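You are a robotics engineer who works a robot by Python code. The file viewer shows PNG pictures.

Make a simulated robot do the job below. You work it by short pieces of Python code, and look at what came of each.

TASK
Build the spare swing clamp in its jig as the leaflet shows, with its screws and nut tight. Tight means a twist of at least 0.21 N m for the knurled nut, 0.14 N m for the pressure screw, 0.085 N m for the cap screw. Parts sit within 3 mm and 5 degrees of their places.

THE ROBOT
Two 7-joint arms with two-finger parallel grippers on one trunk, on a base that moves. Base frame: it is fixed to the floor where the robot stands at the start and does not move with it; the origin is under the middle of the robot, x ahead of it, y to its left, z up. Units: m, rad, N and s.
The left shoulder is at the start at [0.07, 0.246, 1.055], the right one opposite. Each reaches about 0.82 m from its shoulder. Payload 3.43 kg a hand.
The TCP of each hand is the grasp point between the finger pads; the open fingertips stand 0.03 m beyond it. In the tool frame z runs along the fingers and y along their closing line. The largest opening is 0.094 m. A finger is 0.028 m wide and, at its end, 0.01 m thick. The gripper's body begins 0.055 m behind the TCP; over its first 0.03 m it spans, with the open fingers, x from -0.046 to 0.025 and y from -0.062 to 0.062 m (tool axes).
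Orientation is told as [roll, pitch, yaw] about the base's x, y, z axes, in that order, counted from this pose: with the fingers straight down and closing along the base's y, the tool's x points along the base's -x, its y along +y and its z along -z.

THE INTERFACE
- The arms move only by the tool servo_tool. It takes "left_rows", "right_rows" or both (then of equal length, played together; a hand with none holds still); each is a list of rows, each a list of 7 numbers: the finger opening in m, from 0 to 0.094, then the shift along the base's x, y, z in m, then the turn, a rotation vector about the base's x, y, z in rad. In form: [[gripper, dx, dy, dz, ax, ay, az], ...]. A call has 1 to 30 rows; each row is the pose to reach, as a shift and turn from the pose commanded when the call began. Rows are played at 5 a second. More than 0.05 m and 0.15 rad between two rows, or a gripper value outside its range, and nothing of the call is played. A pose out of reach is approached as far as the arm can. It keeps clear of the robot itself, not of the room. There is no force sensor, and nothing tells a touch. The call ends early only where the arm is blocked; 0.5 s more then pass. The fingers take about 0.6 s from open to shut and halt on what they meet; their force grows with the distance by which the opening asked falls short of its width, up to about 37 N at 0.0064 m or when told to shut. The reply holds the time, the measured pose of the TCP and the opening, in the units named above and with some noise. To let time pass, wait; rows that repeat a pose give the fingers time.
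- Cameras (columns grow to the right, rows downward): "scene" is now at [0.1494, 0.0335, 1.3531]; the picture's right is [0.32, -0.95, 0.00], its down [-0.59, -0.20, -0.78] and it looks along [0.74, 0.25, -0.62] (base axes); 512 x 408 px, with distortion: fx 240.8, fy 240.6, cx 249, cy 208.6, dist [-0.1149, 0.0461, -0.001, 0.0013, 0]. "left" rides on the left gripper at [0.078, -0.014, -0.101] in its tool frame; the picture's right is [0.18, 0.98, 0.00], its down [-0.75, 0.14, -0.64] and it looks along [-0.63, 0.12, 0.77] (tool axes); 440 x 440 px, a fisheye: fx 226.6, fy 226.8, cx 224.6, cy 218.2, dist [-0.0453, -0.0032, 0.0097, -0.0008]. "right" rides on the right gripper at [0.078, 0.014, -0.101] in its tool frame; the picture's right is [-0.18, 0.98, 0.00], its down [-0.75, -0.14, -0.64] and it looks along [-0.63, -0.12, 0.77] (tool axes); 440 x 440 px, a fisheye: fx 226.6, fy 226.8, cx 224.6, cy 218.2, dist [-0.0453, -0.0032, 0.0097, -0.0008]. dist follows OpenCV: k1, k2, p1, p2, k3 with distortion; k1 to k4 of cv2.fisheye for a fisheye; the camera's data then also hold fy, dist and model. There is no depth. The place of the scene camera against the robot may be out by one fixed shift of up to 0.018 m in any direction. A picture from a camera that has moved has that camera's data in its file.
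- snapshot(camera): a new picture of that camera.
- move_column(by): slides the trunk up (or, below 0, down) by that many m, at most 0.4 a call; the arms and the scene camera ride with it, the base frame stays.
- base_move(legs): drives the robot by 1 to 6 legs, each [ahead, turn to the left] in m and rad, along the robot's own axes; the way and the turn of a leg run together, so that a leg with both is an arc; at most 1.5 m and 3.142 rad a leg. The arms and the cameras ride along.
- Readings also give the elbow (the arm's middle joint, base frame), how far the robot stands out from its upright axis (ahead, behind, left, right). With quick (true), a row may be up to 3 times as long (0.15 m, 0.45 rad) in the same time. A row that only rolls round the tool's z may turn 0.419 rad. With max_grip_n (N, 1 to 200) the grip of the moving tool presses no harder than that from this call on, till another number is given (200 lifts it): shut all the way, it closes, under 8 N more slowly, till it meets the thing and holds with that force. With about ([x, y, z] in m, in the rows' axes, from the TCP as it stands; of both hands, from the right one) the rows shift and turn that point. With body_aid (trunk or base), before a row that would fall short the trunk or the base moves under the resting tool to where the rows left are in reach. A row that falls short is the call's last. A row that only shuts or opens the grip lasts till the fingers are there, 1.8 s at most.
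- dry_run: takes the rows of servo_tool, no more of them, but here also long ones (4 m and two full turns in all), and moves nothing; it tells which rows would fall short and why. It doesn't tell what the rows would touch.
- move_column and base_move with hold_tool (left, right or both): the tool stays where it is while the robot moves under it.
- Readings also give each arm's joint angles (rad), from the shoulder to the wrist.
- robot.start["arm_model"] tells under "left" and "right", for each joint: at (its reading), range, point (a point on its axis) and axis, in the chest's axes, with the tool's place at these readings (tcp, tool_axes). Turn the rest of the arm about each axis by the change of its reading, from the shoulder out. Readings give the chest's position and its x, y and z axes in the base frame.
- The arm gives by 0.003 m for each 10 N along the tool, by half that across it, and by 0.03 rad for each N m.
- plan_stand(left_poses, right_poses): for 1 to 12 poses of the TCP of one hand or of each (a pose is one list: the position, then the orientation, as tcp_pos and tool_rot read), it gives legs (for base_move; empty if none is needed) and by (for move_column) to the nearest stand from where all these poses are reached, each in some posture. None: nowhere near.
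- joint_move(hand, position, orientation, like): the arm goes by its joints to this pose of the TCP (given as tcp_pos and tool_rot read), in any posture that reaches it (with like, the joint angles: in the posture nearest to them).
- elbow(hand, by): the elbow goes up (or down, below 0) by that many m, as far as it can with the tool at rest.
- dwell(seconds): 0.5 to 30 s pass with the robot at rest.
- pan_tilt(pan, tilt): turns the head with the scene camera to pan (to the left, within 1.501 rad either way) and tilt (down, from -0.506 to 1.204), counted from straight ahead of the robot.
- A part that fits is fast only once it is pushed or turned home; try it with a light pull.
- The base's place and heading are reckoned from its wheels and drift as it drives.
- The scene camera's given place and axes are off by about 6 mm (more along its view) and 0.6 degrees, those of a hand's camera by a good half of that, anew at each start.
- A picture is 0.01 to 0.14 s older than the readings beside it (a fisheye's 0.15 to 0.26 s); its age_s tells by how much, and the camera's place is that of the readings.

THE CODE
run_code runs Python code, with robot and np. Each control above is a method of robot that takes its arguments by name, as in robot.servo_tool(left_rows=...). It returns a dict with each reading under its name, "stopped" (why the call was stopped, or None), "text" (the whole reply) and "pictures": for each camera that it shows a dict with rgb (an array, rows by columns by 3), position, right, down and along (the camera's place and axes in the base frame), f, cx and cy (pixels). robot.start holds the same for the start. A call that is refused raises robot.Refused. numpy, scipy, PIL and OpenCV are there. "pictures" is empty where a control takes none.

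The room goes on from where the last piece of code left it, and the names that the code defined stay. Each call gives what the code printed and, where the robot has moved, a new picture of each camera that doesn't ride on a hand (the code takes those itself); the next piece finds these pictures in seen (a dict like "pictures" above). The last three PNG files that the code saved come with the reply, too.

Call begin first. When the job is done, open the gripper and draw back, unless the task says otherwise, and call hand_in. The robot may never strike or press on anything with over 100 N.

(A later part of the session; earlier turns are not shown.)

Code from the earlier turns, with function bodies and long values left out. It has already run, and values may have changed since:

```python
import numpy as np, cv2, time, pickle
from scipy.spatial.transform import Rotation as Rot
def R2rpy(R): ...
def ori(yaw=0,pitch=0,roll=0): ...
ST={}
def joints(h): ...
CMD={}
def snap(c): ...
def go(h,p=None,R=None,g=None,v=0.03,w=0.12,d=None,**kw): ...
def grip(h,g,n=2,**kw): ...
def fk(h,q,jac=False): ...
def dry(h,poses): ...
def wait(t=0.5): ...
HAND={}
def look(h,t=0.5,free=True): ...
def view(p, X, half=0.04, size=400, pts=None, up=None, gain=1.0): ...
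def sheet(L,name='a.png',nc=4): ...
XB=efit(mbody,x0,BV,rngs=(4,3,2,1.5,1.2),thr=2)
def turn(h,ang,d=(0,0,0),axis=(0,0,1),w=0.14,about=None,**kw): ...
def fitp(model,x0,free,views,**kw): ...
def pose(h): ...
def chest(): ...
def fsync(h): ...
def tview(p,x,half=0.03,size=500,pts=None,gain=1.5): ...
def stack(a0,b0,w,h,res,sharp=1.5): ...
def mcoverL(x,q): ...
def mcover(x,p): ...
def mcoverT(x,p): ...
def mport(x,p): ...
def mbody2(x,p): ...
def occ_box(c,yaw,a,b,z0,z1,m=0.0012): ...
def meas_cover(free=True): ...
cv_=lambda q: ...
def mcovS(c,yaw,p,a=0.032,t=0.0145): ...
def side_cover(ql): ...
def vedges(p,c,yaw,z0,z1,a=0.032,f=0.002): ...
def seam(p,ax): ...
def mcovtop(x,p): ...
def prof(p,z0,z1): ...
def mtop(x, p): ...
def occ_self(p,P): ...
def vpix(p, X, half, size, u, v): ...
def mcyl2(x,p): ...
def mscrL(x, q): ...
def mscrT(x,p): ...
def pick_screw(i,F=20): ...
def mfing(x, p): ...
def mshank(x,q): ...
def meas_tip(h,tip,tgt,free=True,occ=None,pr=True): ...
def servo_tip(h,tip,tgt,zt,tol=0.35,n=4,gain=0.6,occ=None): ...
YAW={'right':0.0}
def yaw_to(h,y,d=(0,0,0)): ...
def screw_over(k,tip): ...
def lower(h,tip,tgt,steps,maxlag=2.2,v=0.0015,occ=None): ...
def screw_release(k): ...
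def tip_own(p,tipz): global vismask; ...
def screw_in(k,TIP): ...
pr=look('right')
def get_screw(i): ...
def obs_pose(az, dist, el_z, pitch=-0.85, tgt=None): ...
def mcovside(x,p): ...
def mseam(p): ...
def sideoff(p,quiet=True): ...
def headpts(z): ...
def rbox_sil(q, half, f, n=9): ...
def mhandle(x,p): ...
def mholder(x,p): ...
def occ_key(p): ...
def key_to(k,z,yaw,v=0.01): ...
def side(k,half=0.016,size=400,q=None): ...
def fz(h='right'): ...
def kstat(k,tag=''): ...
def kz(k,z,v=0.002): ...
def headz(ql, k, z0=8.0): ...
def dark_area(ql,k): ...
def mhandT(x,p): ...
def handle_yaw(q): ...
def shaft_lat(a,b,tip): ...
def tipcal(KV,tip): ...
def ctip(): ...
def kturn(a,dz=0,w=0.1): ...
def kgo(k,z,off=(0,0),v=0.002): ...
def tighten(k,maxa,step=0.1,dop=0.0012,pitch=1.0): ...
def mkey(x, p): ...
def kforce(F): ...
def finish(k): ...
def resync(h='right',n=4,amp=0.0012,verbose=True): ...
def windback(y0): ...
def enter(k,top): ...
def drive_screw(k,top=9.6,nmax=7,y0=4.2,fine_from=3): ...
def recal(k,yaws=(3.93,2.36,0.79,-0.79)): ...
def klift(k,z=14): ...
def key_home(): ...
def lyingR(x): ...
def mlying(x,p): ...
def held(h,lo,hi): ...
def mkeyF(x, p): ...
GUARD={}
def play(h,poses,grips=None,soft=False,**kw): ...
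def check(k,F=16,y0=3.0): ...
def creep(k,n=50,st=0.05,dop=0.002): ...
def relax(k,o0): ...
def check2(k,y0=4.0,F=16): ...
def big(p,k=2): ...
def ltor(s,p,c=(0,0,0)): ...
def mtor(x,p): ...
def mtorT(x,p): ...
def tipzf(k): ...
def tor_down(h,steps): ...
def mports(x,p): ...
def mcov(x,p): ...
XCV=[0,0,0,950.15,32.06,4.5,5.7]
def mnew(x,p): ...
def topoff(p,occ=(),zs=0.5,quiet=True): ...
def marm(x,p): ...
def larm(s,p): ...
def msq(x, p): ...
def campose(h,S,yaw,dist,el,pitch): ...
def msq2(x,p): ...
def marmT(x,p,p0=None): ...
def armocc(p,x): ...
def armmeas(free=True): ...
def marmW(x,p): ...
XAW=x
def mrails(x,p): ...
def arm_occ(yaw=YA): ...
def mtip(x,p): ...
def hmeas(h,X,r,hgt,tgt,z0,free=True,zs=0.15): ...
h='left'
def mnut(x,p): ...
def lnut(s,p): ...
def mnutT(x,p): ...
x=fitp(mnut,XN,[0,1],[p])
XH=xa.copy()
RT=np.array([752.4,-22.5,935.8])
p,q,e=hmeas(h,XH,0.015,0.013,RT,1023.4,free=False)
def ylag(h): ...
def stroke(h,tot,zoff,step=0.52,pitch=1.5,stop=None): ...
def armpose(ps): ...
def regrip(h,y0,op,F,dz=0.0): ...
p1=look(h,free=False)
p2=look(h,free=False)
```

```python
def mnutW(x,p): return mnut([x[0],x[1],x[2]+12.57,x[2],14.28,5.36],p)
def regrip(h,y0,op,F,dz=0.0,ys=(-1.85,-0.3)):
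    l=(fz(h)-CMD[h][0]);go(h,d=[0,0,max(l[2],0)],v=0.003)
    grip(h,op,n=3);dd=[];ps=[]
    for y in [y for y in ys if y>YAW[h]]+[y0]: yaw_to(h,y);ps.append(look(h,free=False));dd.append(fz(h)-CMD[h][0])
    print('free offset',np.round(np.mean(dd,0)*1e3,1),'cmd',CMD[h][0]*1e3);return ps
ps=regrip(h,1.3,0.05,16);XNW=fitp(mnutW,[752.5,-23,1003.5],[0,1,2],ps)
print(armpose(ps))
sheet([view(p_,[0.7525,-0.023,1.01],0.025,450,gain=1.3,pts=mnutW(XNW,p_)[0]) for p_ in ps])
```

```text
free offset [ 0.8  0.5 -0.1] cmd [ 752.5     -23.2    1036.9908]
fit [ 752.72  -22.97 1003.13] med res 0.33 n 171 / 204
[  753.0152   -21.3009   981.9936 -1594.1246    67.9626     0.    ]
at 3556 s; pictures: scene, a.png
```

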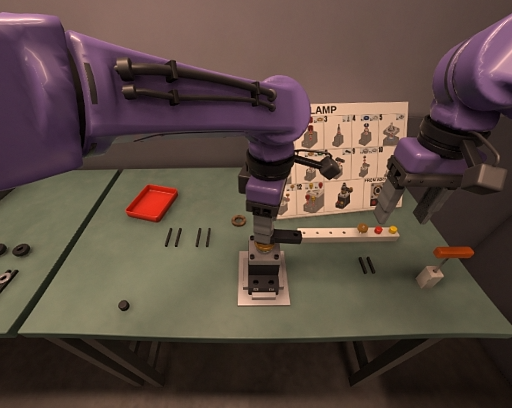

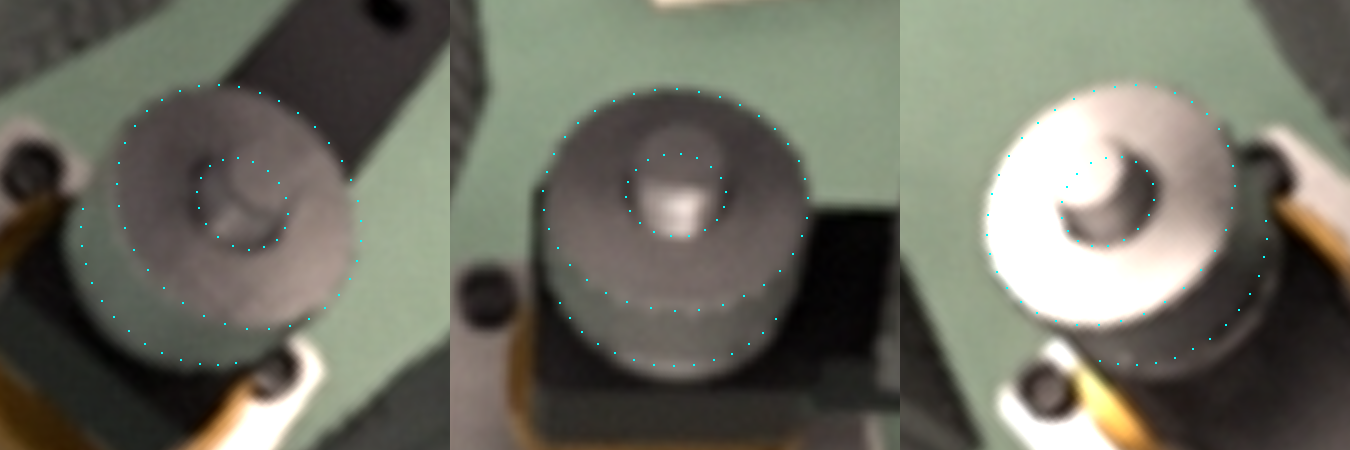

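```python
def nutround(F=16,tot=4.7,step=0.52):
    global XNW
    go(h,[XNW[0]/1e3-0.0004,XNW[1]/1e3-0.0003,XNW[2]/1e3+0.0333],v=0.003,g=0.038);grip(h,0.0,n=6,max_grip_n=F)
    stroke(h,tot,33.3,step=step,stop=22)
    ps=regrip(h,1.3,0.05,F);XNW=fitp(mnutW,XNW-[0,0,0.7],[0,1,2],ps);a=armpose(ps);print('arm',np.round(a,1))
    sheet([view(p_,[0.7525,-0.035,1.0],0.045,450,gain=1.3,pts=np.r_[mnutW(XNW,p_)[0],marmW(a,p_)[0]]) for p_ in ps]);return ps
ps=nutround()
```

```text
0.78: z 1003.7 lag 0.7 y -0 o 28.4
0.26: z 1004.0 lag 1.1 y 5 o 28.4
-0.26: z 1003.8 lag 1.0 y -2 o 28.4
-0.78: z 1003.8 lag 1.2 y 0 o 28.4
-1.30: z 1003.5 lag 1.0 y -1 o 28.4
-1.82: z 1003.6 lag 1.2 y 6 o 28.4
-2.34: z 1003.2 lag 1.0 y -1 o 28.4
-2.86: z 1002.8 lag 0.7 y 2 o 28.4
-3.38: z 1002.9 lag 0.9 y 1 o 28.4
-3.40: z 1002.7 lag 0.7 y 4 o 28.4
free offset [0.  0.1 0.9] cmd [ 752.3228  -23.2696 1036.0449]
fit [ 752.1   -23.57 1002.17] med res 0.32 n 170 / 204
arm [  752.7   -22.2   982.  -1594.8    66.7     0. ]
at 3589 s; pictures: scene, a.png
```

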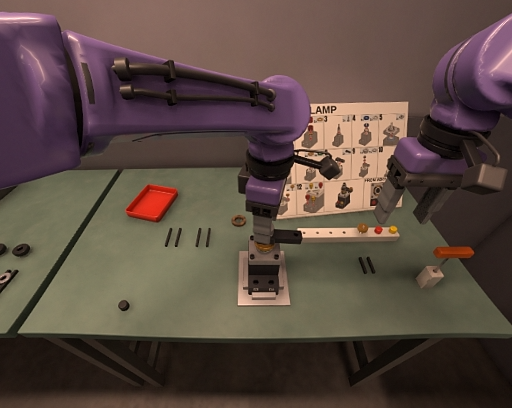

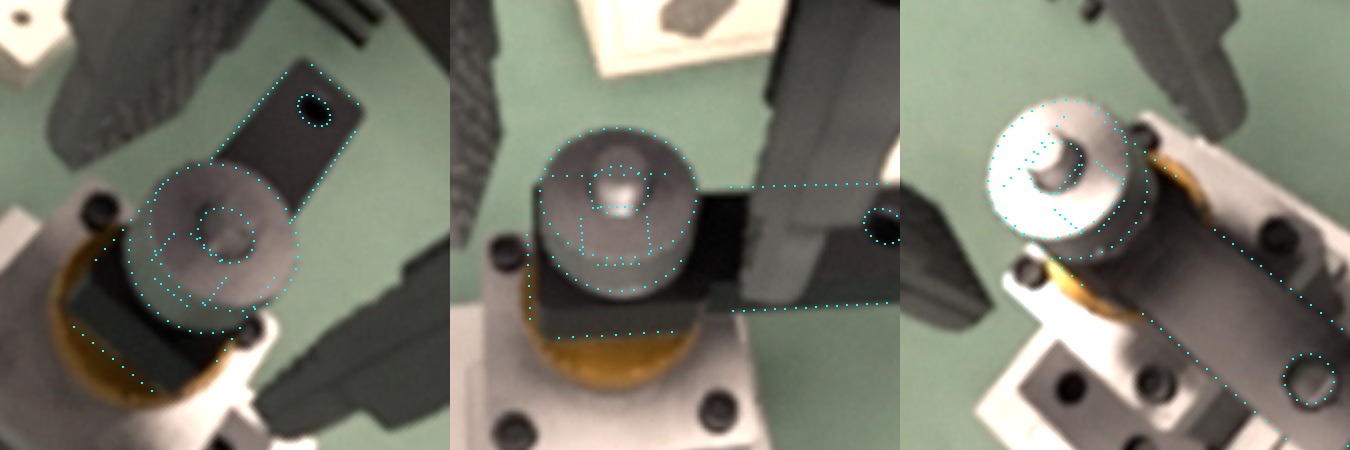

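```python
ps=nutround(step=0.39)
```

```text
0.91: z 1002.9 lag 0.8 y 1 o 28.6
0.52: z 1003.0 lag 1.1 y 2 o 28.6
0.13: z 1002.6 lag 0.7 y 0 o 28.6
-0.26: z 1002.5 lag 0.7 y -1 o 28.6
-0.65: z 1002.6 lag 0.9 y 0 o 28.6
-1.04: z 1002.9 lag 1.3 y -0 o 28.6
-1.43: z 1002.6 lag 1.1 y 1 o 28.6
-1.82: z 1002.6 lag 1.2 y -0 o 28.6
-2.21: z 1001.9 lag 0.6 y 4 o 28.6
-2.60: z 1001.9 lag 0.7 y 1 o 28.6
-2.99: z 1001.3 lag 0.2 y 2 o 28.6
-3.38: z 1001.3 lag 0.3 y -1 o 28.6
-3.40: z 1001.1 lag 0.0 y 2 o 28.6
free offset [-0.2  0.5  0.5] cmd [ 751.696   -23.8692 1034.3526]
fit [ 752.12  -23.58 1000.39] med res 0.31 n 179 / 204
arm [  752.    -22.3   982.  -1594.2    74.5     0. ]
at 3623 s; pictures: scene, a.png
```

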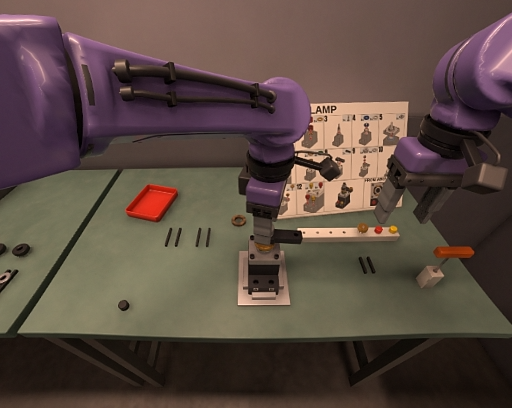

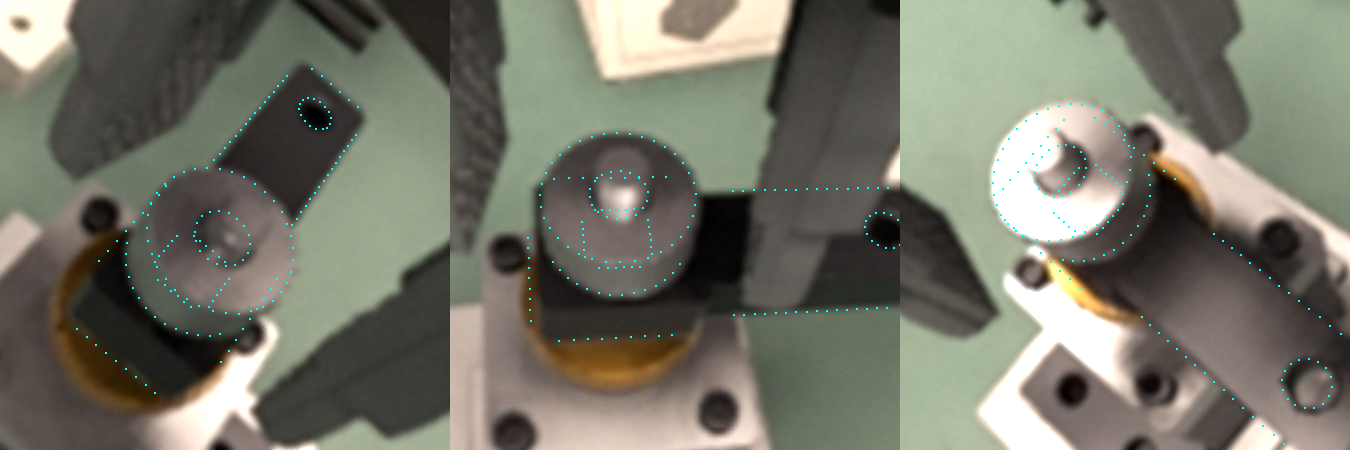

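```python
def nutround2(F=16,pieces=(0.8,0.8,0.8,0.8,0.8,0.7),step=0.2,pitch=1.2):
    global XNW,XAW
    go(h,[XNW[0]/1e3,XNW[1]/1e3,XNW[2]/1e3+0.0338],v=0.003,g=0.038);grip(h,0.0,n=6,max_grip_n=F);ims=[];a0=XAW[3]
    for t in pieces:
        done=0;lg=[]
        while done<t-1e-3:
            a=min(step,t-done);turn(h,-a,d=[0,0,-a/(2*np.pi)*pitch/1e3],w=0.1);YAW[h]-=a;done+=a;wait(0.5);lg.append(int(ylag(h)))
        p=look(h,free=False);x=fitp(marmW,XAW,[0,1,3,4],[p],quiet=True,rngs=(6,4,2.5,1.5));print('%.2f'%YAW[h],lg,'z %.1f lag %.1f'%(fz(h)[2]*1e3-33.8,(fz(h)-CMD[h][0])[2]*1e3),'open',ST[h+'_opening'],'arm',np.round(x[:5],1))
        ims.append(view(p,[0.7525,-0.04,1.0],0.055,300,gain=1.3,pts=marmW(XAW,p)[0]))
        if abs(x[3]-a0)>60 or min(lg[-2:])>9: print('stop');break
    sheet(ims,nc=6)
XAW=np.array([752.4,-22.0,982,-1594,68,0]);nutround2()
```

```text
0.50 [1, 0, 0, 0] z 999.3 lag -0.9 open 0.0285 arm [  751.2   -22.8   982.  -1560.8   140.6]
-0.30 [-1, 1, 0, 1] z 1000.3 lag 0.2 open 0.0285 arm [  751.8   -23.1   982.  -1584.9    78.2]
-1.10 [-2, -3, -1, 0] z 999.6 lag -0.3 open 0.0285 arm [  751.4   -16.    982.  -1408.1   433.6]
stop
at 3646 s; pictures: scene, a.png
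```

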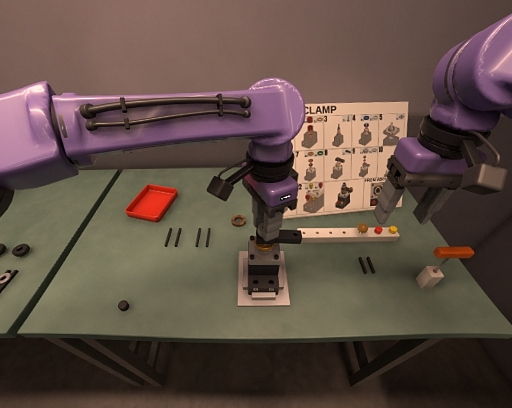

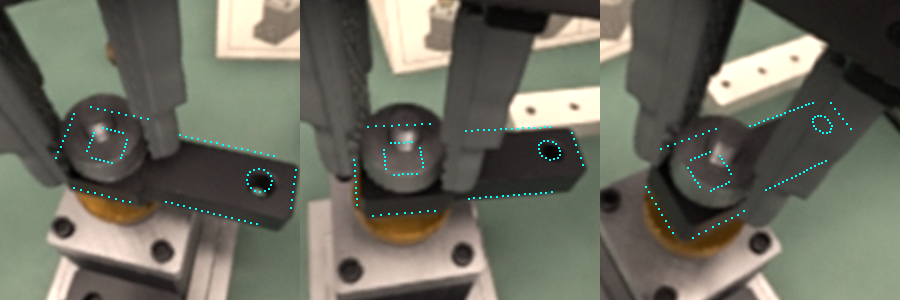

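```python
PR=campose('right',[0.7525,-0.04,0.99],0.62,0.265,0.17,-0.9);P,R=PR;print(P,P+R@[0,0,0.03],P+R@HAND['right'][0],dry('right',[(P,R)]))
go('right',[0.66,-0.2,1.09],ori(0.62,-0.5),g=0.094,w=0.14);go('right',P+[0,-0.03,0.03],R,w=0.14);go('right',P,R,v=0.015);pr=look('right');YAW['right']=0.62
x=fitp(marmW,XAW,[1,2,4],[pr]);PR0=pr
sheet([view(pr,[0.7525,-0.04,0.99],0.06,700,gain=1.3,pts=marmW(x,pr)[0]),view(pr,[0.7525,-0.04,0.99],0.06,700,gain=1.3)])
```

```text
[ 0.6531 -0.1294  1.0314] [ 0.6722 -0.1157  1.0128] [ 0.5399 -0.1918  1.0348] right hand would fall short: row 1 (row 1: joint 4 at its end (1 is at the shoulder); short by 0.043 m and 0.314 rad; the last pose is in reach with the trunk moved by -0.1 m; with body_aid the robot looks for a place from which the rows are in reach)
!! None {'right hand out of reach, approached as far as the arm can': 'row 2 (row 2: joint 4 at its end (1 is at the shoulder); short by 0.011 m and 0.087 rad)'}
right [ 0.6578 -0.183   1.0763] rpy [ 0.005  -0.684   0.6151] open 0.0939 q [ 2.578  1.447  1.25   2.512 -0.836 -1.497  0.958] t 3649.0 stopped None
Traceback (most recent call last):
  File "code217", line 2, in <module>
    go('right',[0.66,-0.2,1.09],ori(0.62,-0.5),g=0.094,w=0.14);go('right',P+[0,-0.03,0.03],R,w=0.14);go('right',P,R,v=0.015);pr=look('right');YAW['right']=0.62
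                                                               ~~^^^^^^^^^^^^^^^^^^^^^^^^^^^^^^^^^^^
  File "code143", line 4, in play
    r=_play0(h,poses,grips,soft,**kw)
Short
at 3649 s; pictures: scene
```

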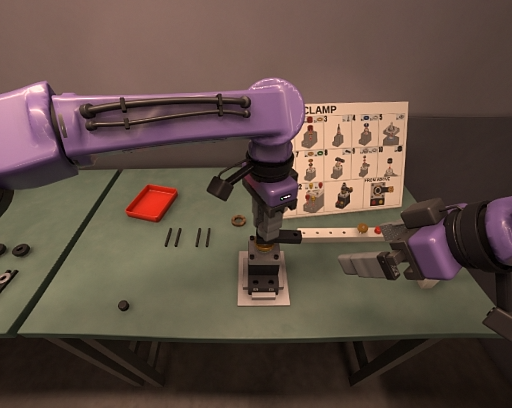

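```python
fsync('right')
for yw,pt in((0.9,-0.75),(1.0,-0.75),(1.0,-0.6)):
    P,R=campose('right',[0.7525,-0.04,0.99],yw,0.26,0.2,pt);r=dry('right',[(P,R)]);print(yw,pt,P,r[:60])
    if 'every' in r: break
if 'every' in r:
    PR=(P,R);go('right',P+[0,0,0.03],R,w=0.14);go('right',P,R,v=0.015);YAW['right']=yw
pr=look('right');x=fitp(marmW,XAW,[1,2,4],[pr]);PR0=pr
sheet([view(pr,[0.7525,-0.04,0.99],0.06,700,gain=1.3,pts=marmW(x,pr)[0]),view(pr,[0.7525,-0.04,0.99],0.06,700,gain=1.3)])
```

```text
0.9 -0.75 [ 0.6844 -0.1499  1.0191] every row is in reach
fit [-17.27 982.82  93.46] med res 0.31 n 79 / 105
at 3652 s; pictures: scene, a.png
```

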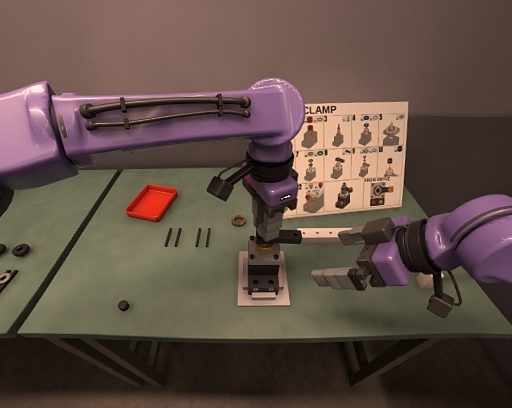

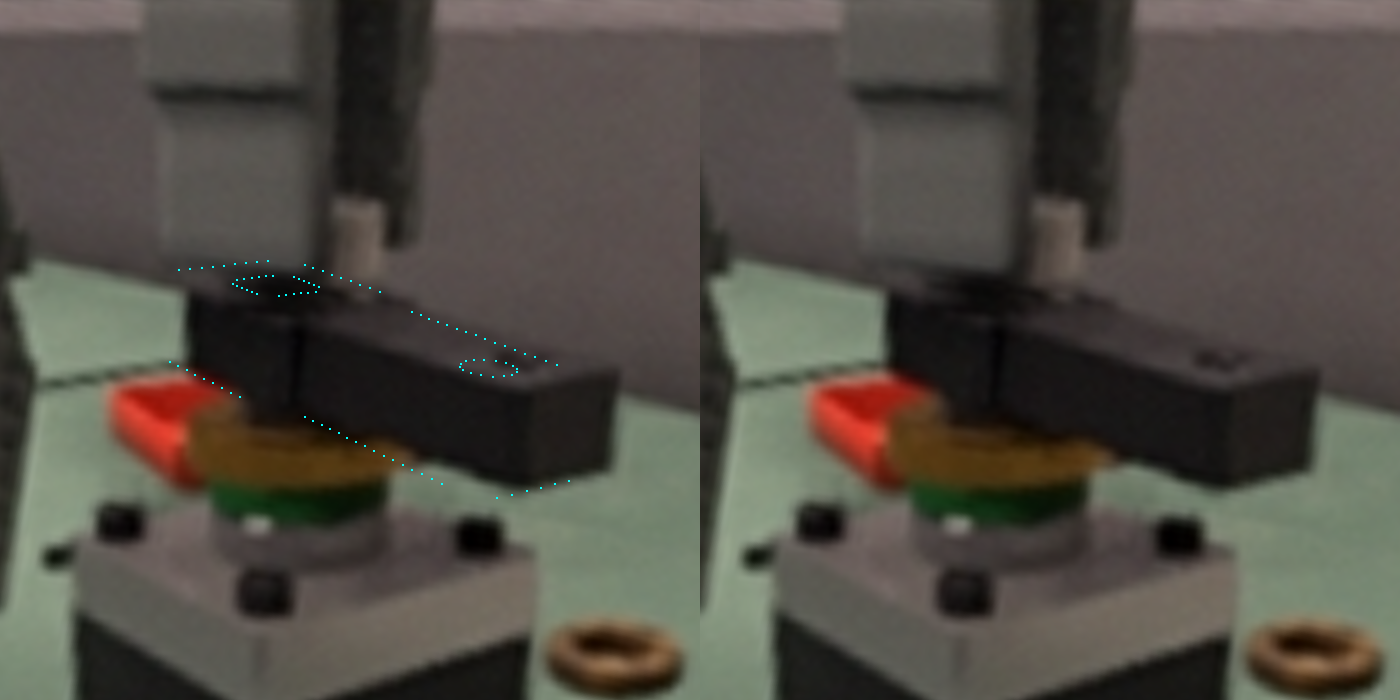

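```python
def mcv(x,p): return mcov(XCV,p)
def watch():
    pr=look('right',free=False);x=fitp(marmW,XAW,[3,4],[pr],quiet=True,rngs=(5,3,2,1.5));return pr,x
pr,x=watch();print(x);ims=[view(pr,[0.7525,-0.04,0.99],0.05,450,gain=1.3,pts=marmW(x,pr)[0])]
def nutturn(pieces,step=0.2,pitch=1.2):
    global XAW
    a0=XAW[3]
    for t in pieces:
        done=0;lg=[]
        while done<t-1e-3:
            a=min(step,t-done);turn(h,-a,d=[0,0,-a/(2*np.pi)*pitch/1e3],w=0.1);YAW[h]-=a;done+=a;wait(0.5);lg.append(int(ylag(h)))
        pr,x=watch();print('%.2f'%YAW[h],lg,'z %.1f lag %.1f'%(fz(h)[2]*1e3-33.8,(fz(h)-CMD[h][0])[2]*1e3),'open',ST[h+'_opening'],'arm',np.round(x[3:5],1))
        ims.append(view(pr,[0.7525,-0.04,0.99],0.05,450,gain=1.3,pts=marmW(x,pr)[0]))
        if abs(x[3]-a0)>50 or min(lg[-2:])>9: print('stop');break
XAW[3:5]=x[3:5];nutturn((0.8,0.8,0.7));sheet(ims)
```

```text
[  752.4      -22.       982.     -1598.1749    85.9268     0.    ]
-1.90 [0, -1, 0, 0] z 1000.9 lag 1.1 open 0.0285 arm [-1617.5    74.3]
-2.70 [2, 0, 1, -2] z 1000.6 lag 0.9 open 0.0285 arm [-1688.7    27. ]
stop
at 3666 s; pictures: scene, a.png
```

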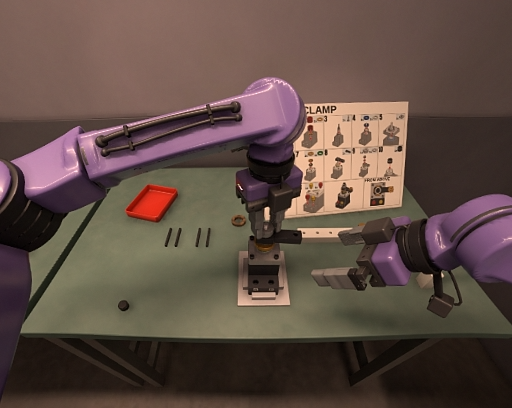

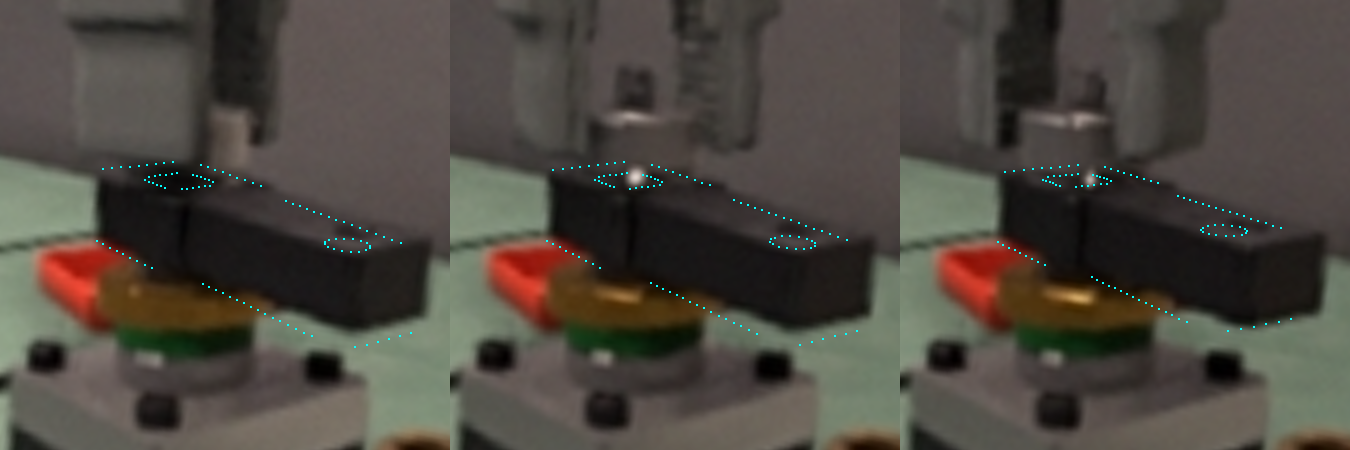

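```python
XAW=np.array([752.4,-22.0,981.6,-1585,15,0]);pr,x=watch();print(x);x2=fitp(marmW,XAW,[1,2,3,4],[pr]);xc=fitp(mcov,XCV,[1,3],[pr])
sheet([view(pr,[0.7525,-0.04,0.99],0.055,600,gain=1.5,pts=np.r_[marmW(x_,pr)[0],mcov(XCV,pr)[0]]) for x_ in(XAW,x,x2)])
```

```text
[  752.4      -22.       981.6    -1580.0326    19.383      0.    ]
fit [  -26.41   983.04 -1664.63    18.2 ] med res 0.21 n 95 / 105
fit [ -3.6  951.62] med res 0.29 n 103 / 120
at 3667 s; pictures: scene, a.png
```

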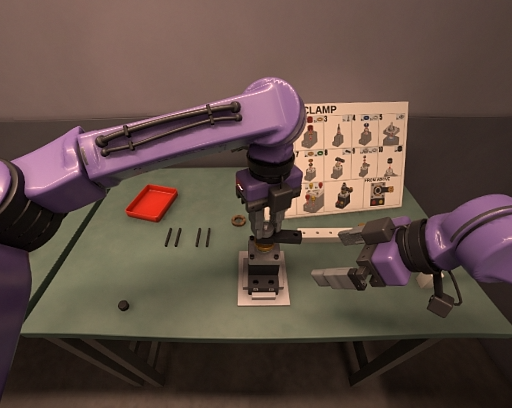

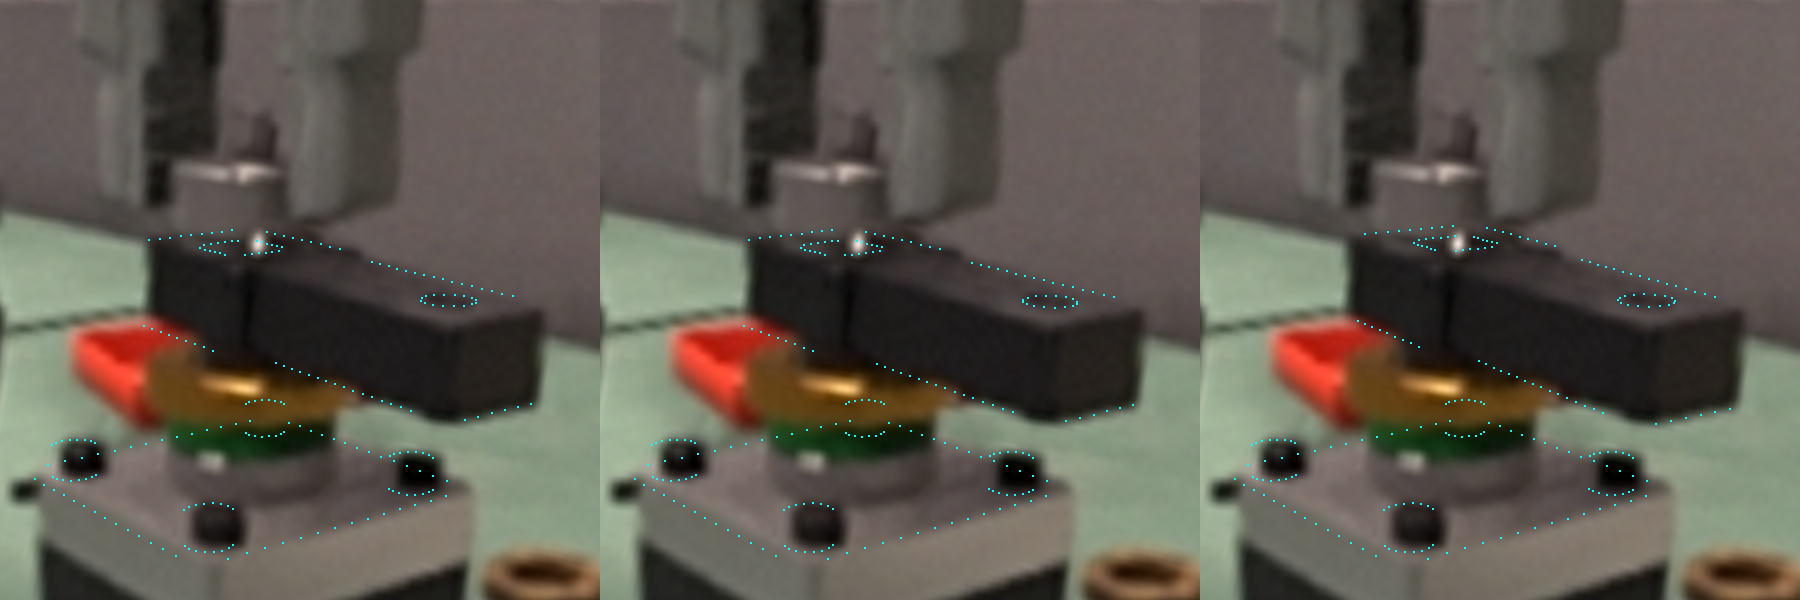

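```python
XAW[3:5]=x[3:5];ims=[]
nutturn((0.7,),pitch=0.8)
ps=regrip(h,1.3,0.05,16);XNW=fitp(mnutW,XNW-[0,0,0.7],[0,1,2],ps);a=armpose(ps);print('arm',np.round(a,1))
sheet(ims+[view(p_,[0.7525,-0.035,1.0],0.045,450,gain=1.3,pts=np.r_[mnutW(XNW,p_)[0],marmW(a,p_)[0]]) for p_ in ps])
```

```text
-3.40 [-1, 0, 0, 3] z 1000.8 lag 1.2 open 0.0285 arm [-1595.9    17.6]
free offset [0.4 0.2 1. ] cmd [ 752.1241  -23.5754 1034.5683]
fit [ 753.04  -23.43 1000.24] med res 0.39 n 167 / 204
arm [  753.7   -22.2   981.6 -1641.3    11.5     0. ]
at 3685 s; pictures: scene, a.png
```

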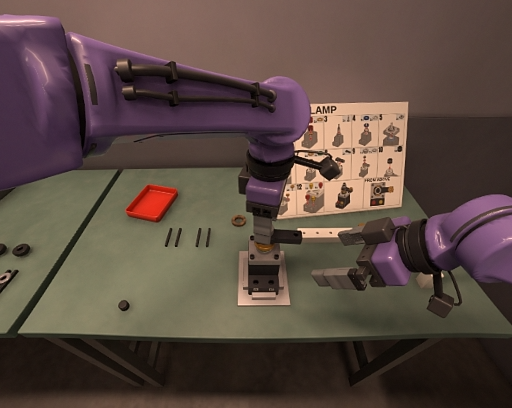

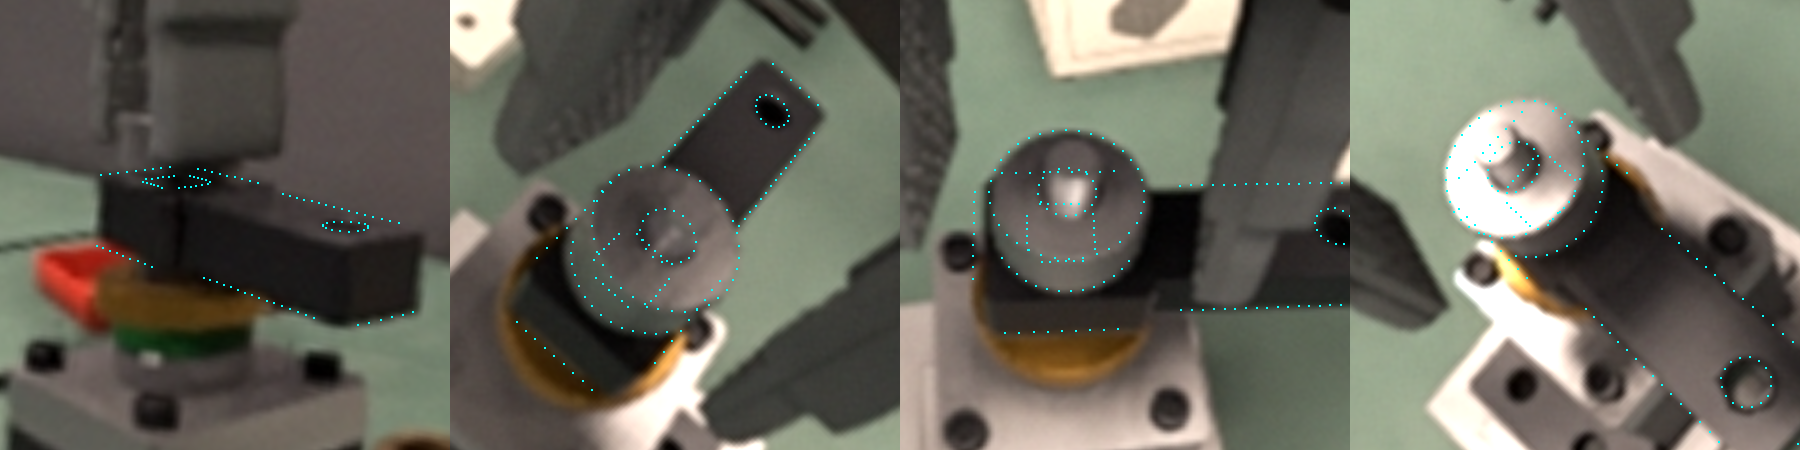

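```python
go(h,d=[0,0,0.035],v=0.01,g=0.094);TV=[]
for yw in(1.3,0,-1.6,-3.0):
    yaw_to(h,yw);TV.append(look(h))
yaw_to(h,0)
XAW=np.array([753.2,-22.2,981.6,-1635,10,0]);a=fitp(marmW,XAW,[0,1,2,3,4],TV)
for p_ in TV: fitp(marmW,a,[0,1,3],[p_])
c=fitp(mcov,XCV,[0,1,2],TV);b=fitp(mports,[0,0,0],[0,1,2],TV[:3]);print('cover yaw',XB[3]+c[2],'ports yaw',XB[3]+b[2])
sheet([view(p_,[0.745,-0.035,0.96],0.075,600,gain=1.1,pts=np.r_[marmW(a,p_)[0],mcov(c,p_)[0]]) for p_ in TV],nc=3)
```

```text
fit [  753.07   -22.82   980.16 -1639.42    -4.06] med res 0.30 n 340 / 420
fit [  752.77   -22.93 -1631.92] med res 0.31 n 84 / 105
fit [  753.46   -22.88 -1642.27] med res 0.28 n 80 / 105
fit [  752.99   -22.88 -1639.43] med res 0.20 n 86 / 105
fit [  753.2    -22.54 -1643.68] med res 0.24 n 86 / 105
fit [ 0.26 -1.06  5.25] med res 0.30 n 395 / 480
fit [ 0.44 -0.49  6.87] med res 0.25 n 163 / 168
cover yaw -3.8861576540530294 ports yaw -2.2683490337250563
at 3702 s; pictures: scene, a.png
```

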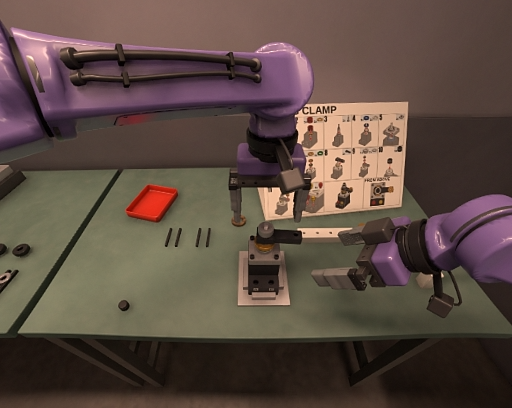

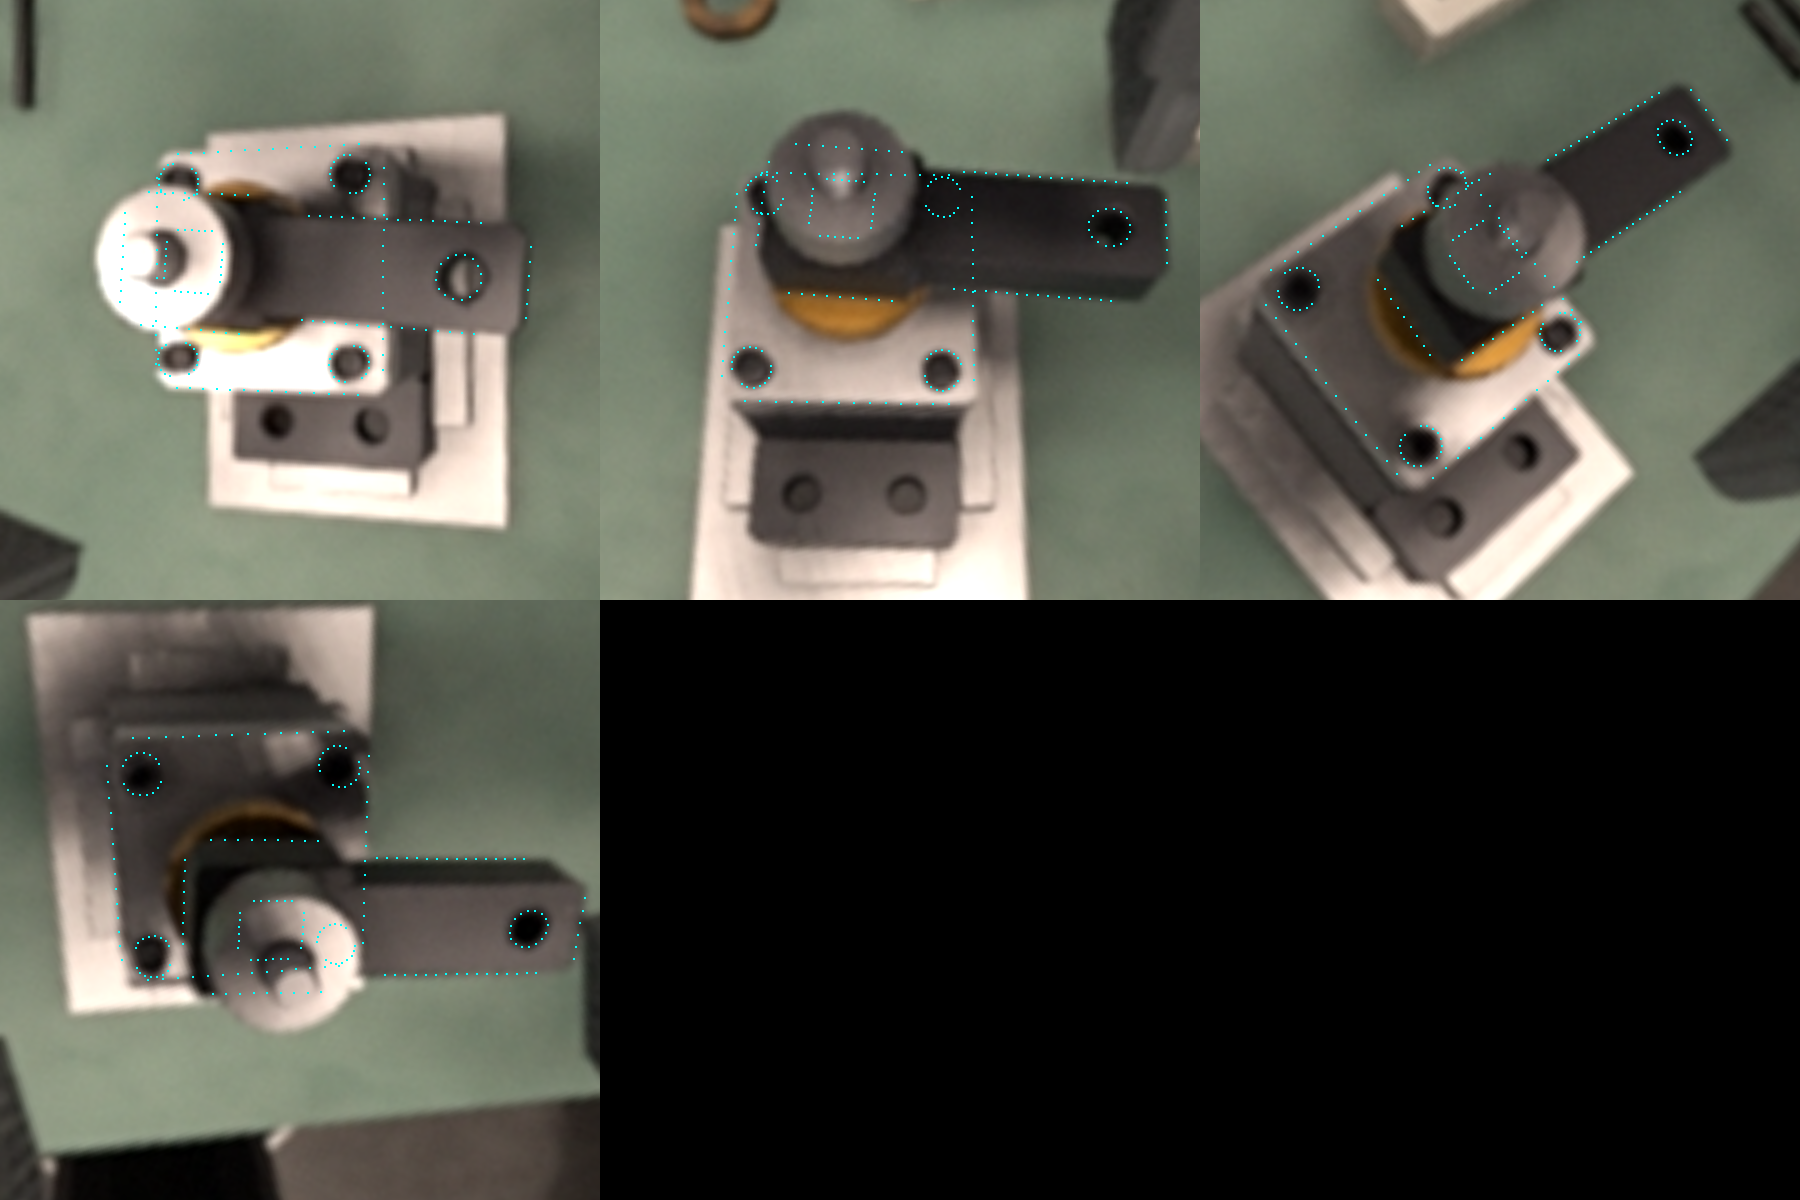

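```python
XAW=a.copy();XAW[2]=981.3;XAW[4]=0;AXP=np.array([0.7530,-0.0228,0.9893])
def holdpose(yaw_arm,back=0.0,pitch=-1.0):
    R=ori(yaw_arm+np.pi,pitch);G=AXP+0.056*np.array([np.cos(yaw_arm),np.sin(yaw_arm),0]);return G-R@np.array([0,0,0.022+back]),R
ya=XAW[3]/1e3
for b_ in(0.06,0.0): print(holdpose(ya,b_)[0],dry('right',[holdpose(ya,b_)])[:200])
go('left',d=[0,0.0,0.02])
P,R=holdpose(ya,0.06);go('right',[0.70,-0.17,1.05],ori(1.2,-0.9),w=0.14);go('right',P,R,g=0.045,w=0.14);go('right',*holdpose(ya,0.03),v=0.01);YAW['right']=ya+np.pi
pr=look('right');x=fitp(marmW,XAW,[0,2],[pr]);pl=look('left')
sheet([tview(pr,[0,0,45],0.04,600,gain=1.6,pts=marmW(x,pr)[0]),view(pl,[0.745,-0.07,0.99],0.075,600,gain=1.3)]);print(ST['right_elbow'])
```

```text
[ 0.7444 -0.1475  1.0336] every row is in reach
[ 0.7479 -0.0971  1.0012] every row is in reach
fit [754.47 980.69] med res 0.25 n 94 / 105
[0.5772, -0.3869, 1.1201]
at 3709 s; pictures: scene, a.png
```

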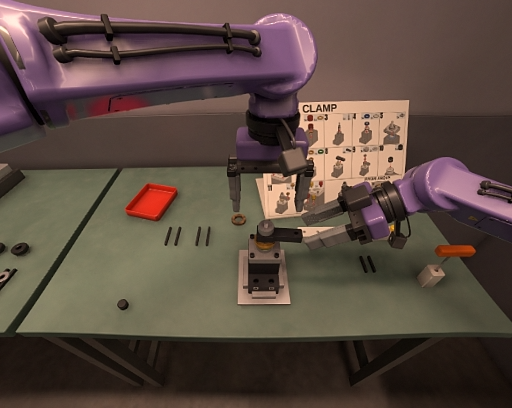

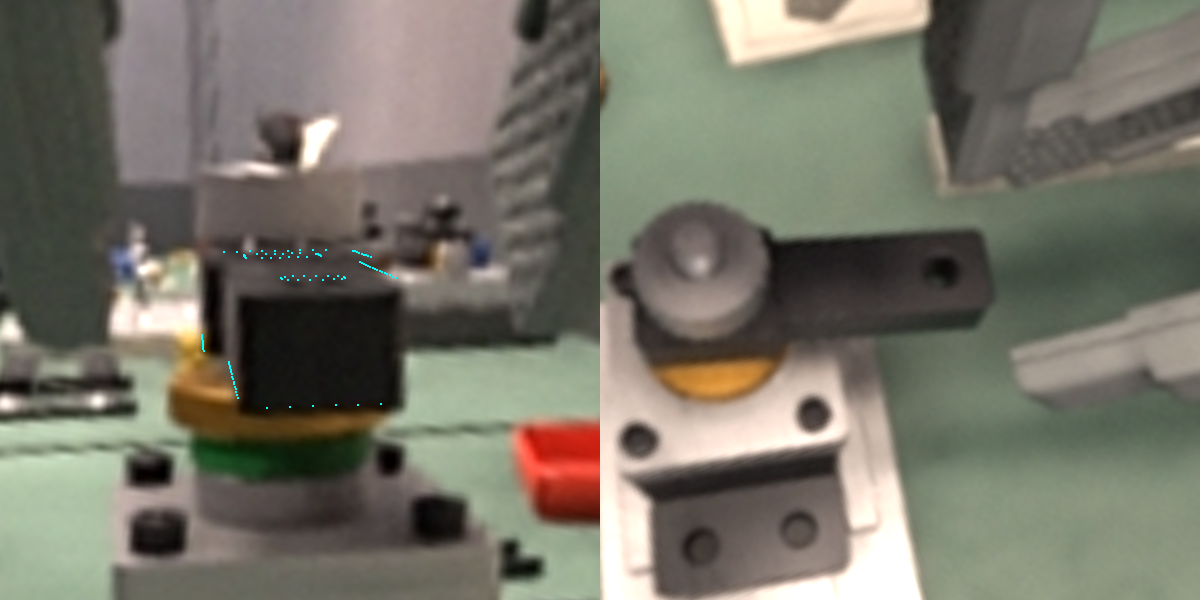

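```python
P,R=holdpose(ya,0.0);go('right',P+[0.0014,0,0],R,v=0.006,g=0.036)
pr=look('right');x=fitp(marmW,XAW,[0,2],[pr]);G=np.array(x[:3])/1e3+[0,0,0.008]+0.056*np.array([np.cos(ya),np.sin(ya),0]);t=(G-pr['fp'])@pr['fR']*1e3;print('grasp pt in tool',t,(pr['fp']-CMD['right'][0])*1e3)
go('right',d=pr['fR'][:,1]*t[1]/1e3,v=0.002)
grip('right',0.0,n=6,max_grip_n=12);pr2=look('right',free=False);pl=look('left');print(pr2['open'],(fz('right')-CMD['right'][0])*1e3)
a=fitp(marmW,XAW,[0,1,3],[pl])
sheet([tview(pr2,[0,0,25],0.04,600,gain=1.6,pts=marmW(x,pr2)[0]),view(pl,[0.745,-0.06,0.99],0.075,600,gain=1.3,pts=marmW(a,pl)[0])])
```

```text
fit [751.51 981.29] med res 0.22 n 82 / 105
grasp pt in tool [ 0.9674  1.863  21.8651] [-0.9495  0.4963  0.7347]
0.0221 [-1.4219 -0.4749  0.4216]
fit [  752.12   -23.67 -1668.4 ] med res 0.23 n 84 / 105
at 3717 s; pictures: scene, a.png
```

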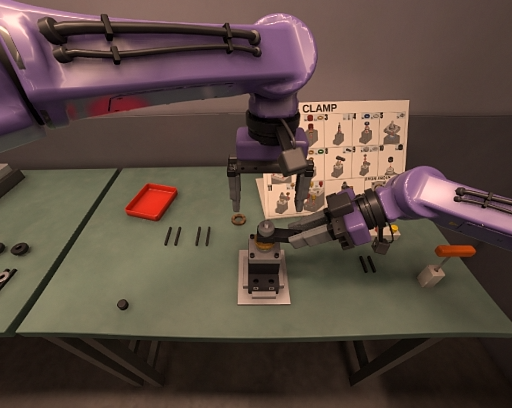

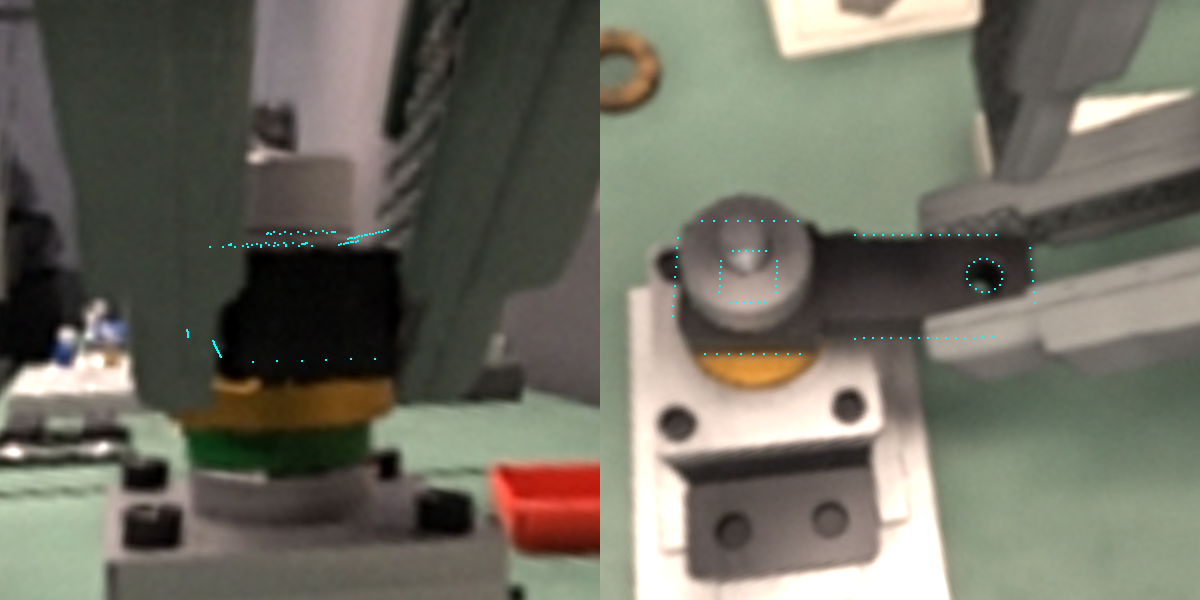

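```python
pr3=look('right',free=False)
sheet([tview(q_,[0,0,25],0.04,600,gain=1.8,pts=[((0,255,255),marmW(XAW,q_)[0]),((255,255,0),mcov(c,q_)[0])]) for q_ in(pr,pr3)]+[view(pl,[0.745,-0.05,0.98],0.06,600,gain=1.3,pts=[((0,255,255),marmW(XAW,pl)[0]),((255,255,0),mcov(c,pl)[0])])])
print(pr['fp'],pr['tp'],pr3['fp'],pr3['tp'],R2rpy(pr['fR']),R2rpy(pr3['fR']),chest()[0],CMD['left'][0],pl['fp'])
```

```text
[ 0.7483 -0.0966  1.0019] [ 0.7478 -0.0965  1.0029] [ 0.7463 -0.0975  1.0016] [ 0.7465 -0.0978  1.0011] [-0.0028 -0.9999  1.5077] [-0.0056 -1.0021  1.5037] [0.295  0.0031 1.0586] [ 0.7521 -0.0236  1.0896] [ 0.752  -0.0237  1.09  ]
at 3717 s; pictures: scene, a.png
```

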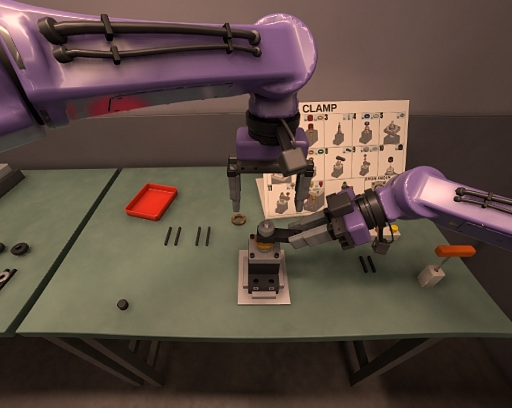

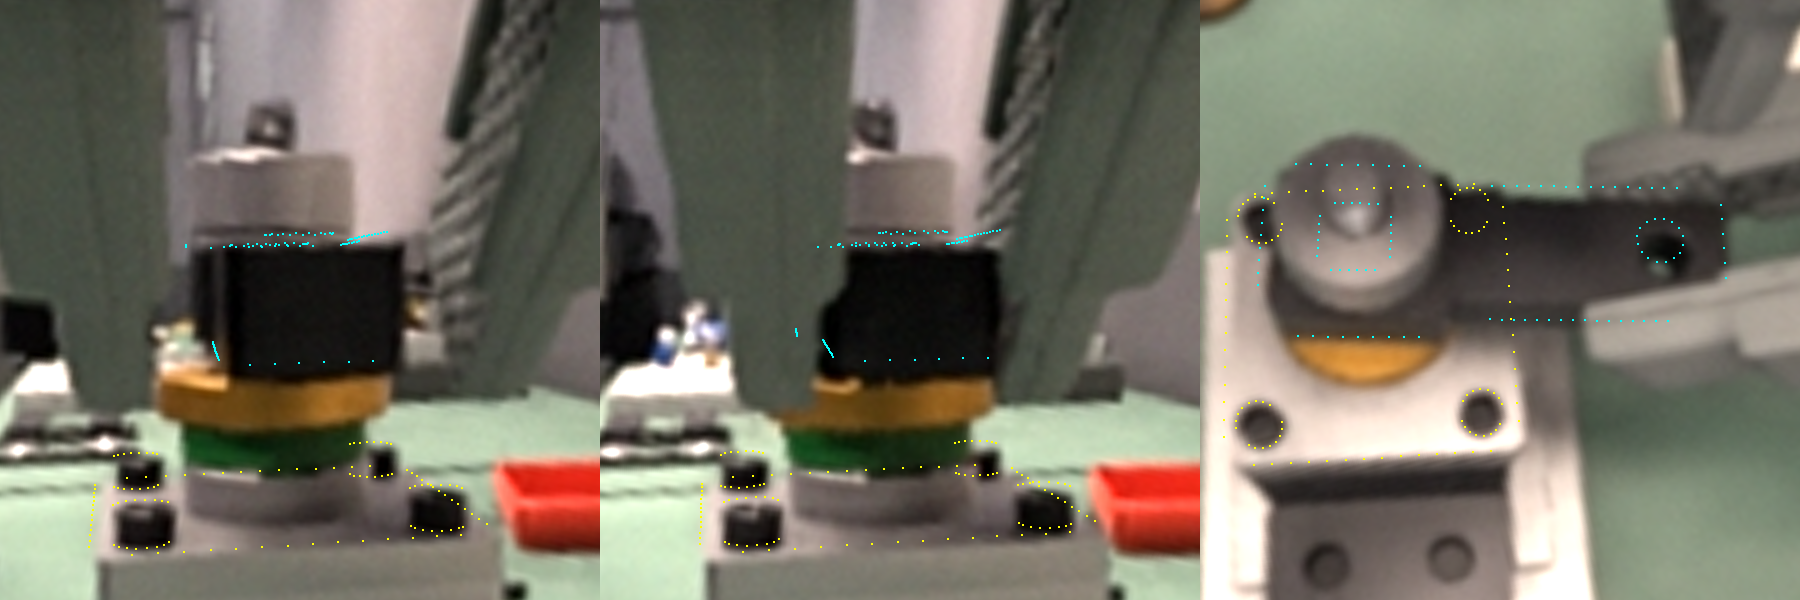

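```python
def armrel(pl):
    occ=[occ_box(np.array([0.753,-0.085,0]),0,0.04,0.03,0.96,1.02)]
    cc=fitp(mcov,c,[0,1,2],[pl],quiet=True);a=fitp(marmW,XAW,[0,1,3],[pl],quiet=True,rngs=(5,3,2,1.5))
    hole=np.array(a[:2])+57.44*np.array([np.cos(a[3]/1e3),np.sin(a[3]/1e3)]);print('arm',np.round(a[[0,1,3]],1),'hole',np.round(hole,1),'cover',np.round(XB[:2]+cc[:2],1),round(XB[3]+cc[2],1));return a,cc
ims=[];XAW[3]=-1660
for da in(0.045,0.04):
    turn('right',da,d=[0,0,0.0002],w=0.03,about=AXP);YAW['right']+=da;pl=look('left');XAW[3]+=da*1e3;a,cc=armrel(pl);print((fz('right')-CMD['right'][0])*1e3,ylag('right'),ST['right_opening'])
    ims.append(view(pl,[0.745,-0.05,0.98],0.06,600,gain=1.3,pts=[((0,255,255),marmW(a,pl)[0]),((255,255,0),mcov(cc,pl)[0])]))
sheet(ims)
```

```text
arm [  752.1   -24.1 -1628. ] hole [748.8 -81.4] cover [752.6 -22.7] -7.1
[-1.3597  0.2726  1.1576] -5.23880573879274 0.022
arm [  751.9   -23.5 -1577. ] hole [751.5 -80.9] cover [752.6 -22.7] -9.8
[-1.5704 -0.7839  0.4472] -3.9356327835869016 0.022
at 3720 s; pictures: scene, a.png
```

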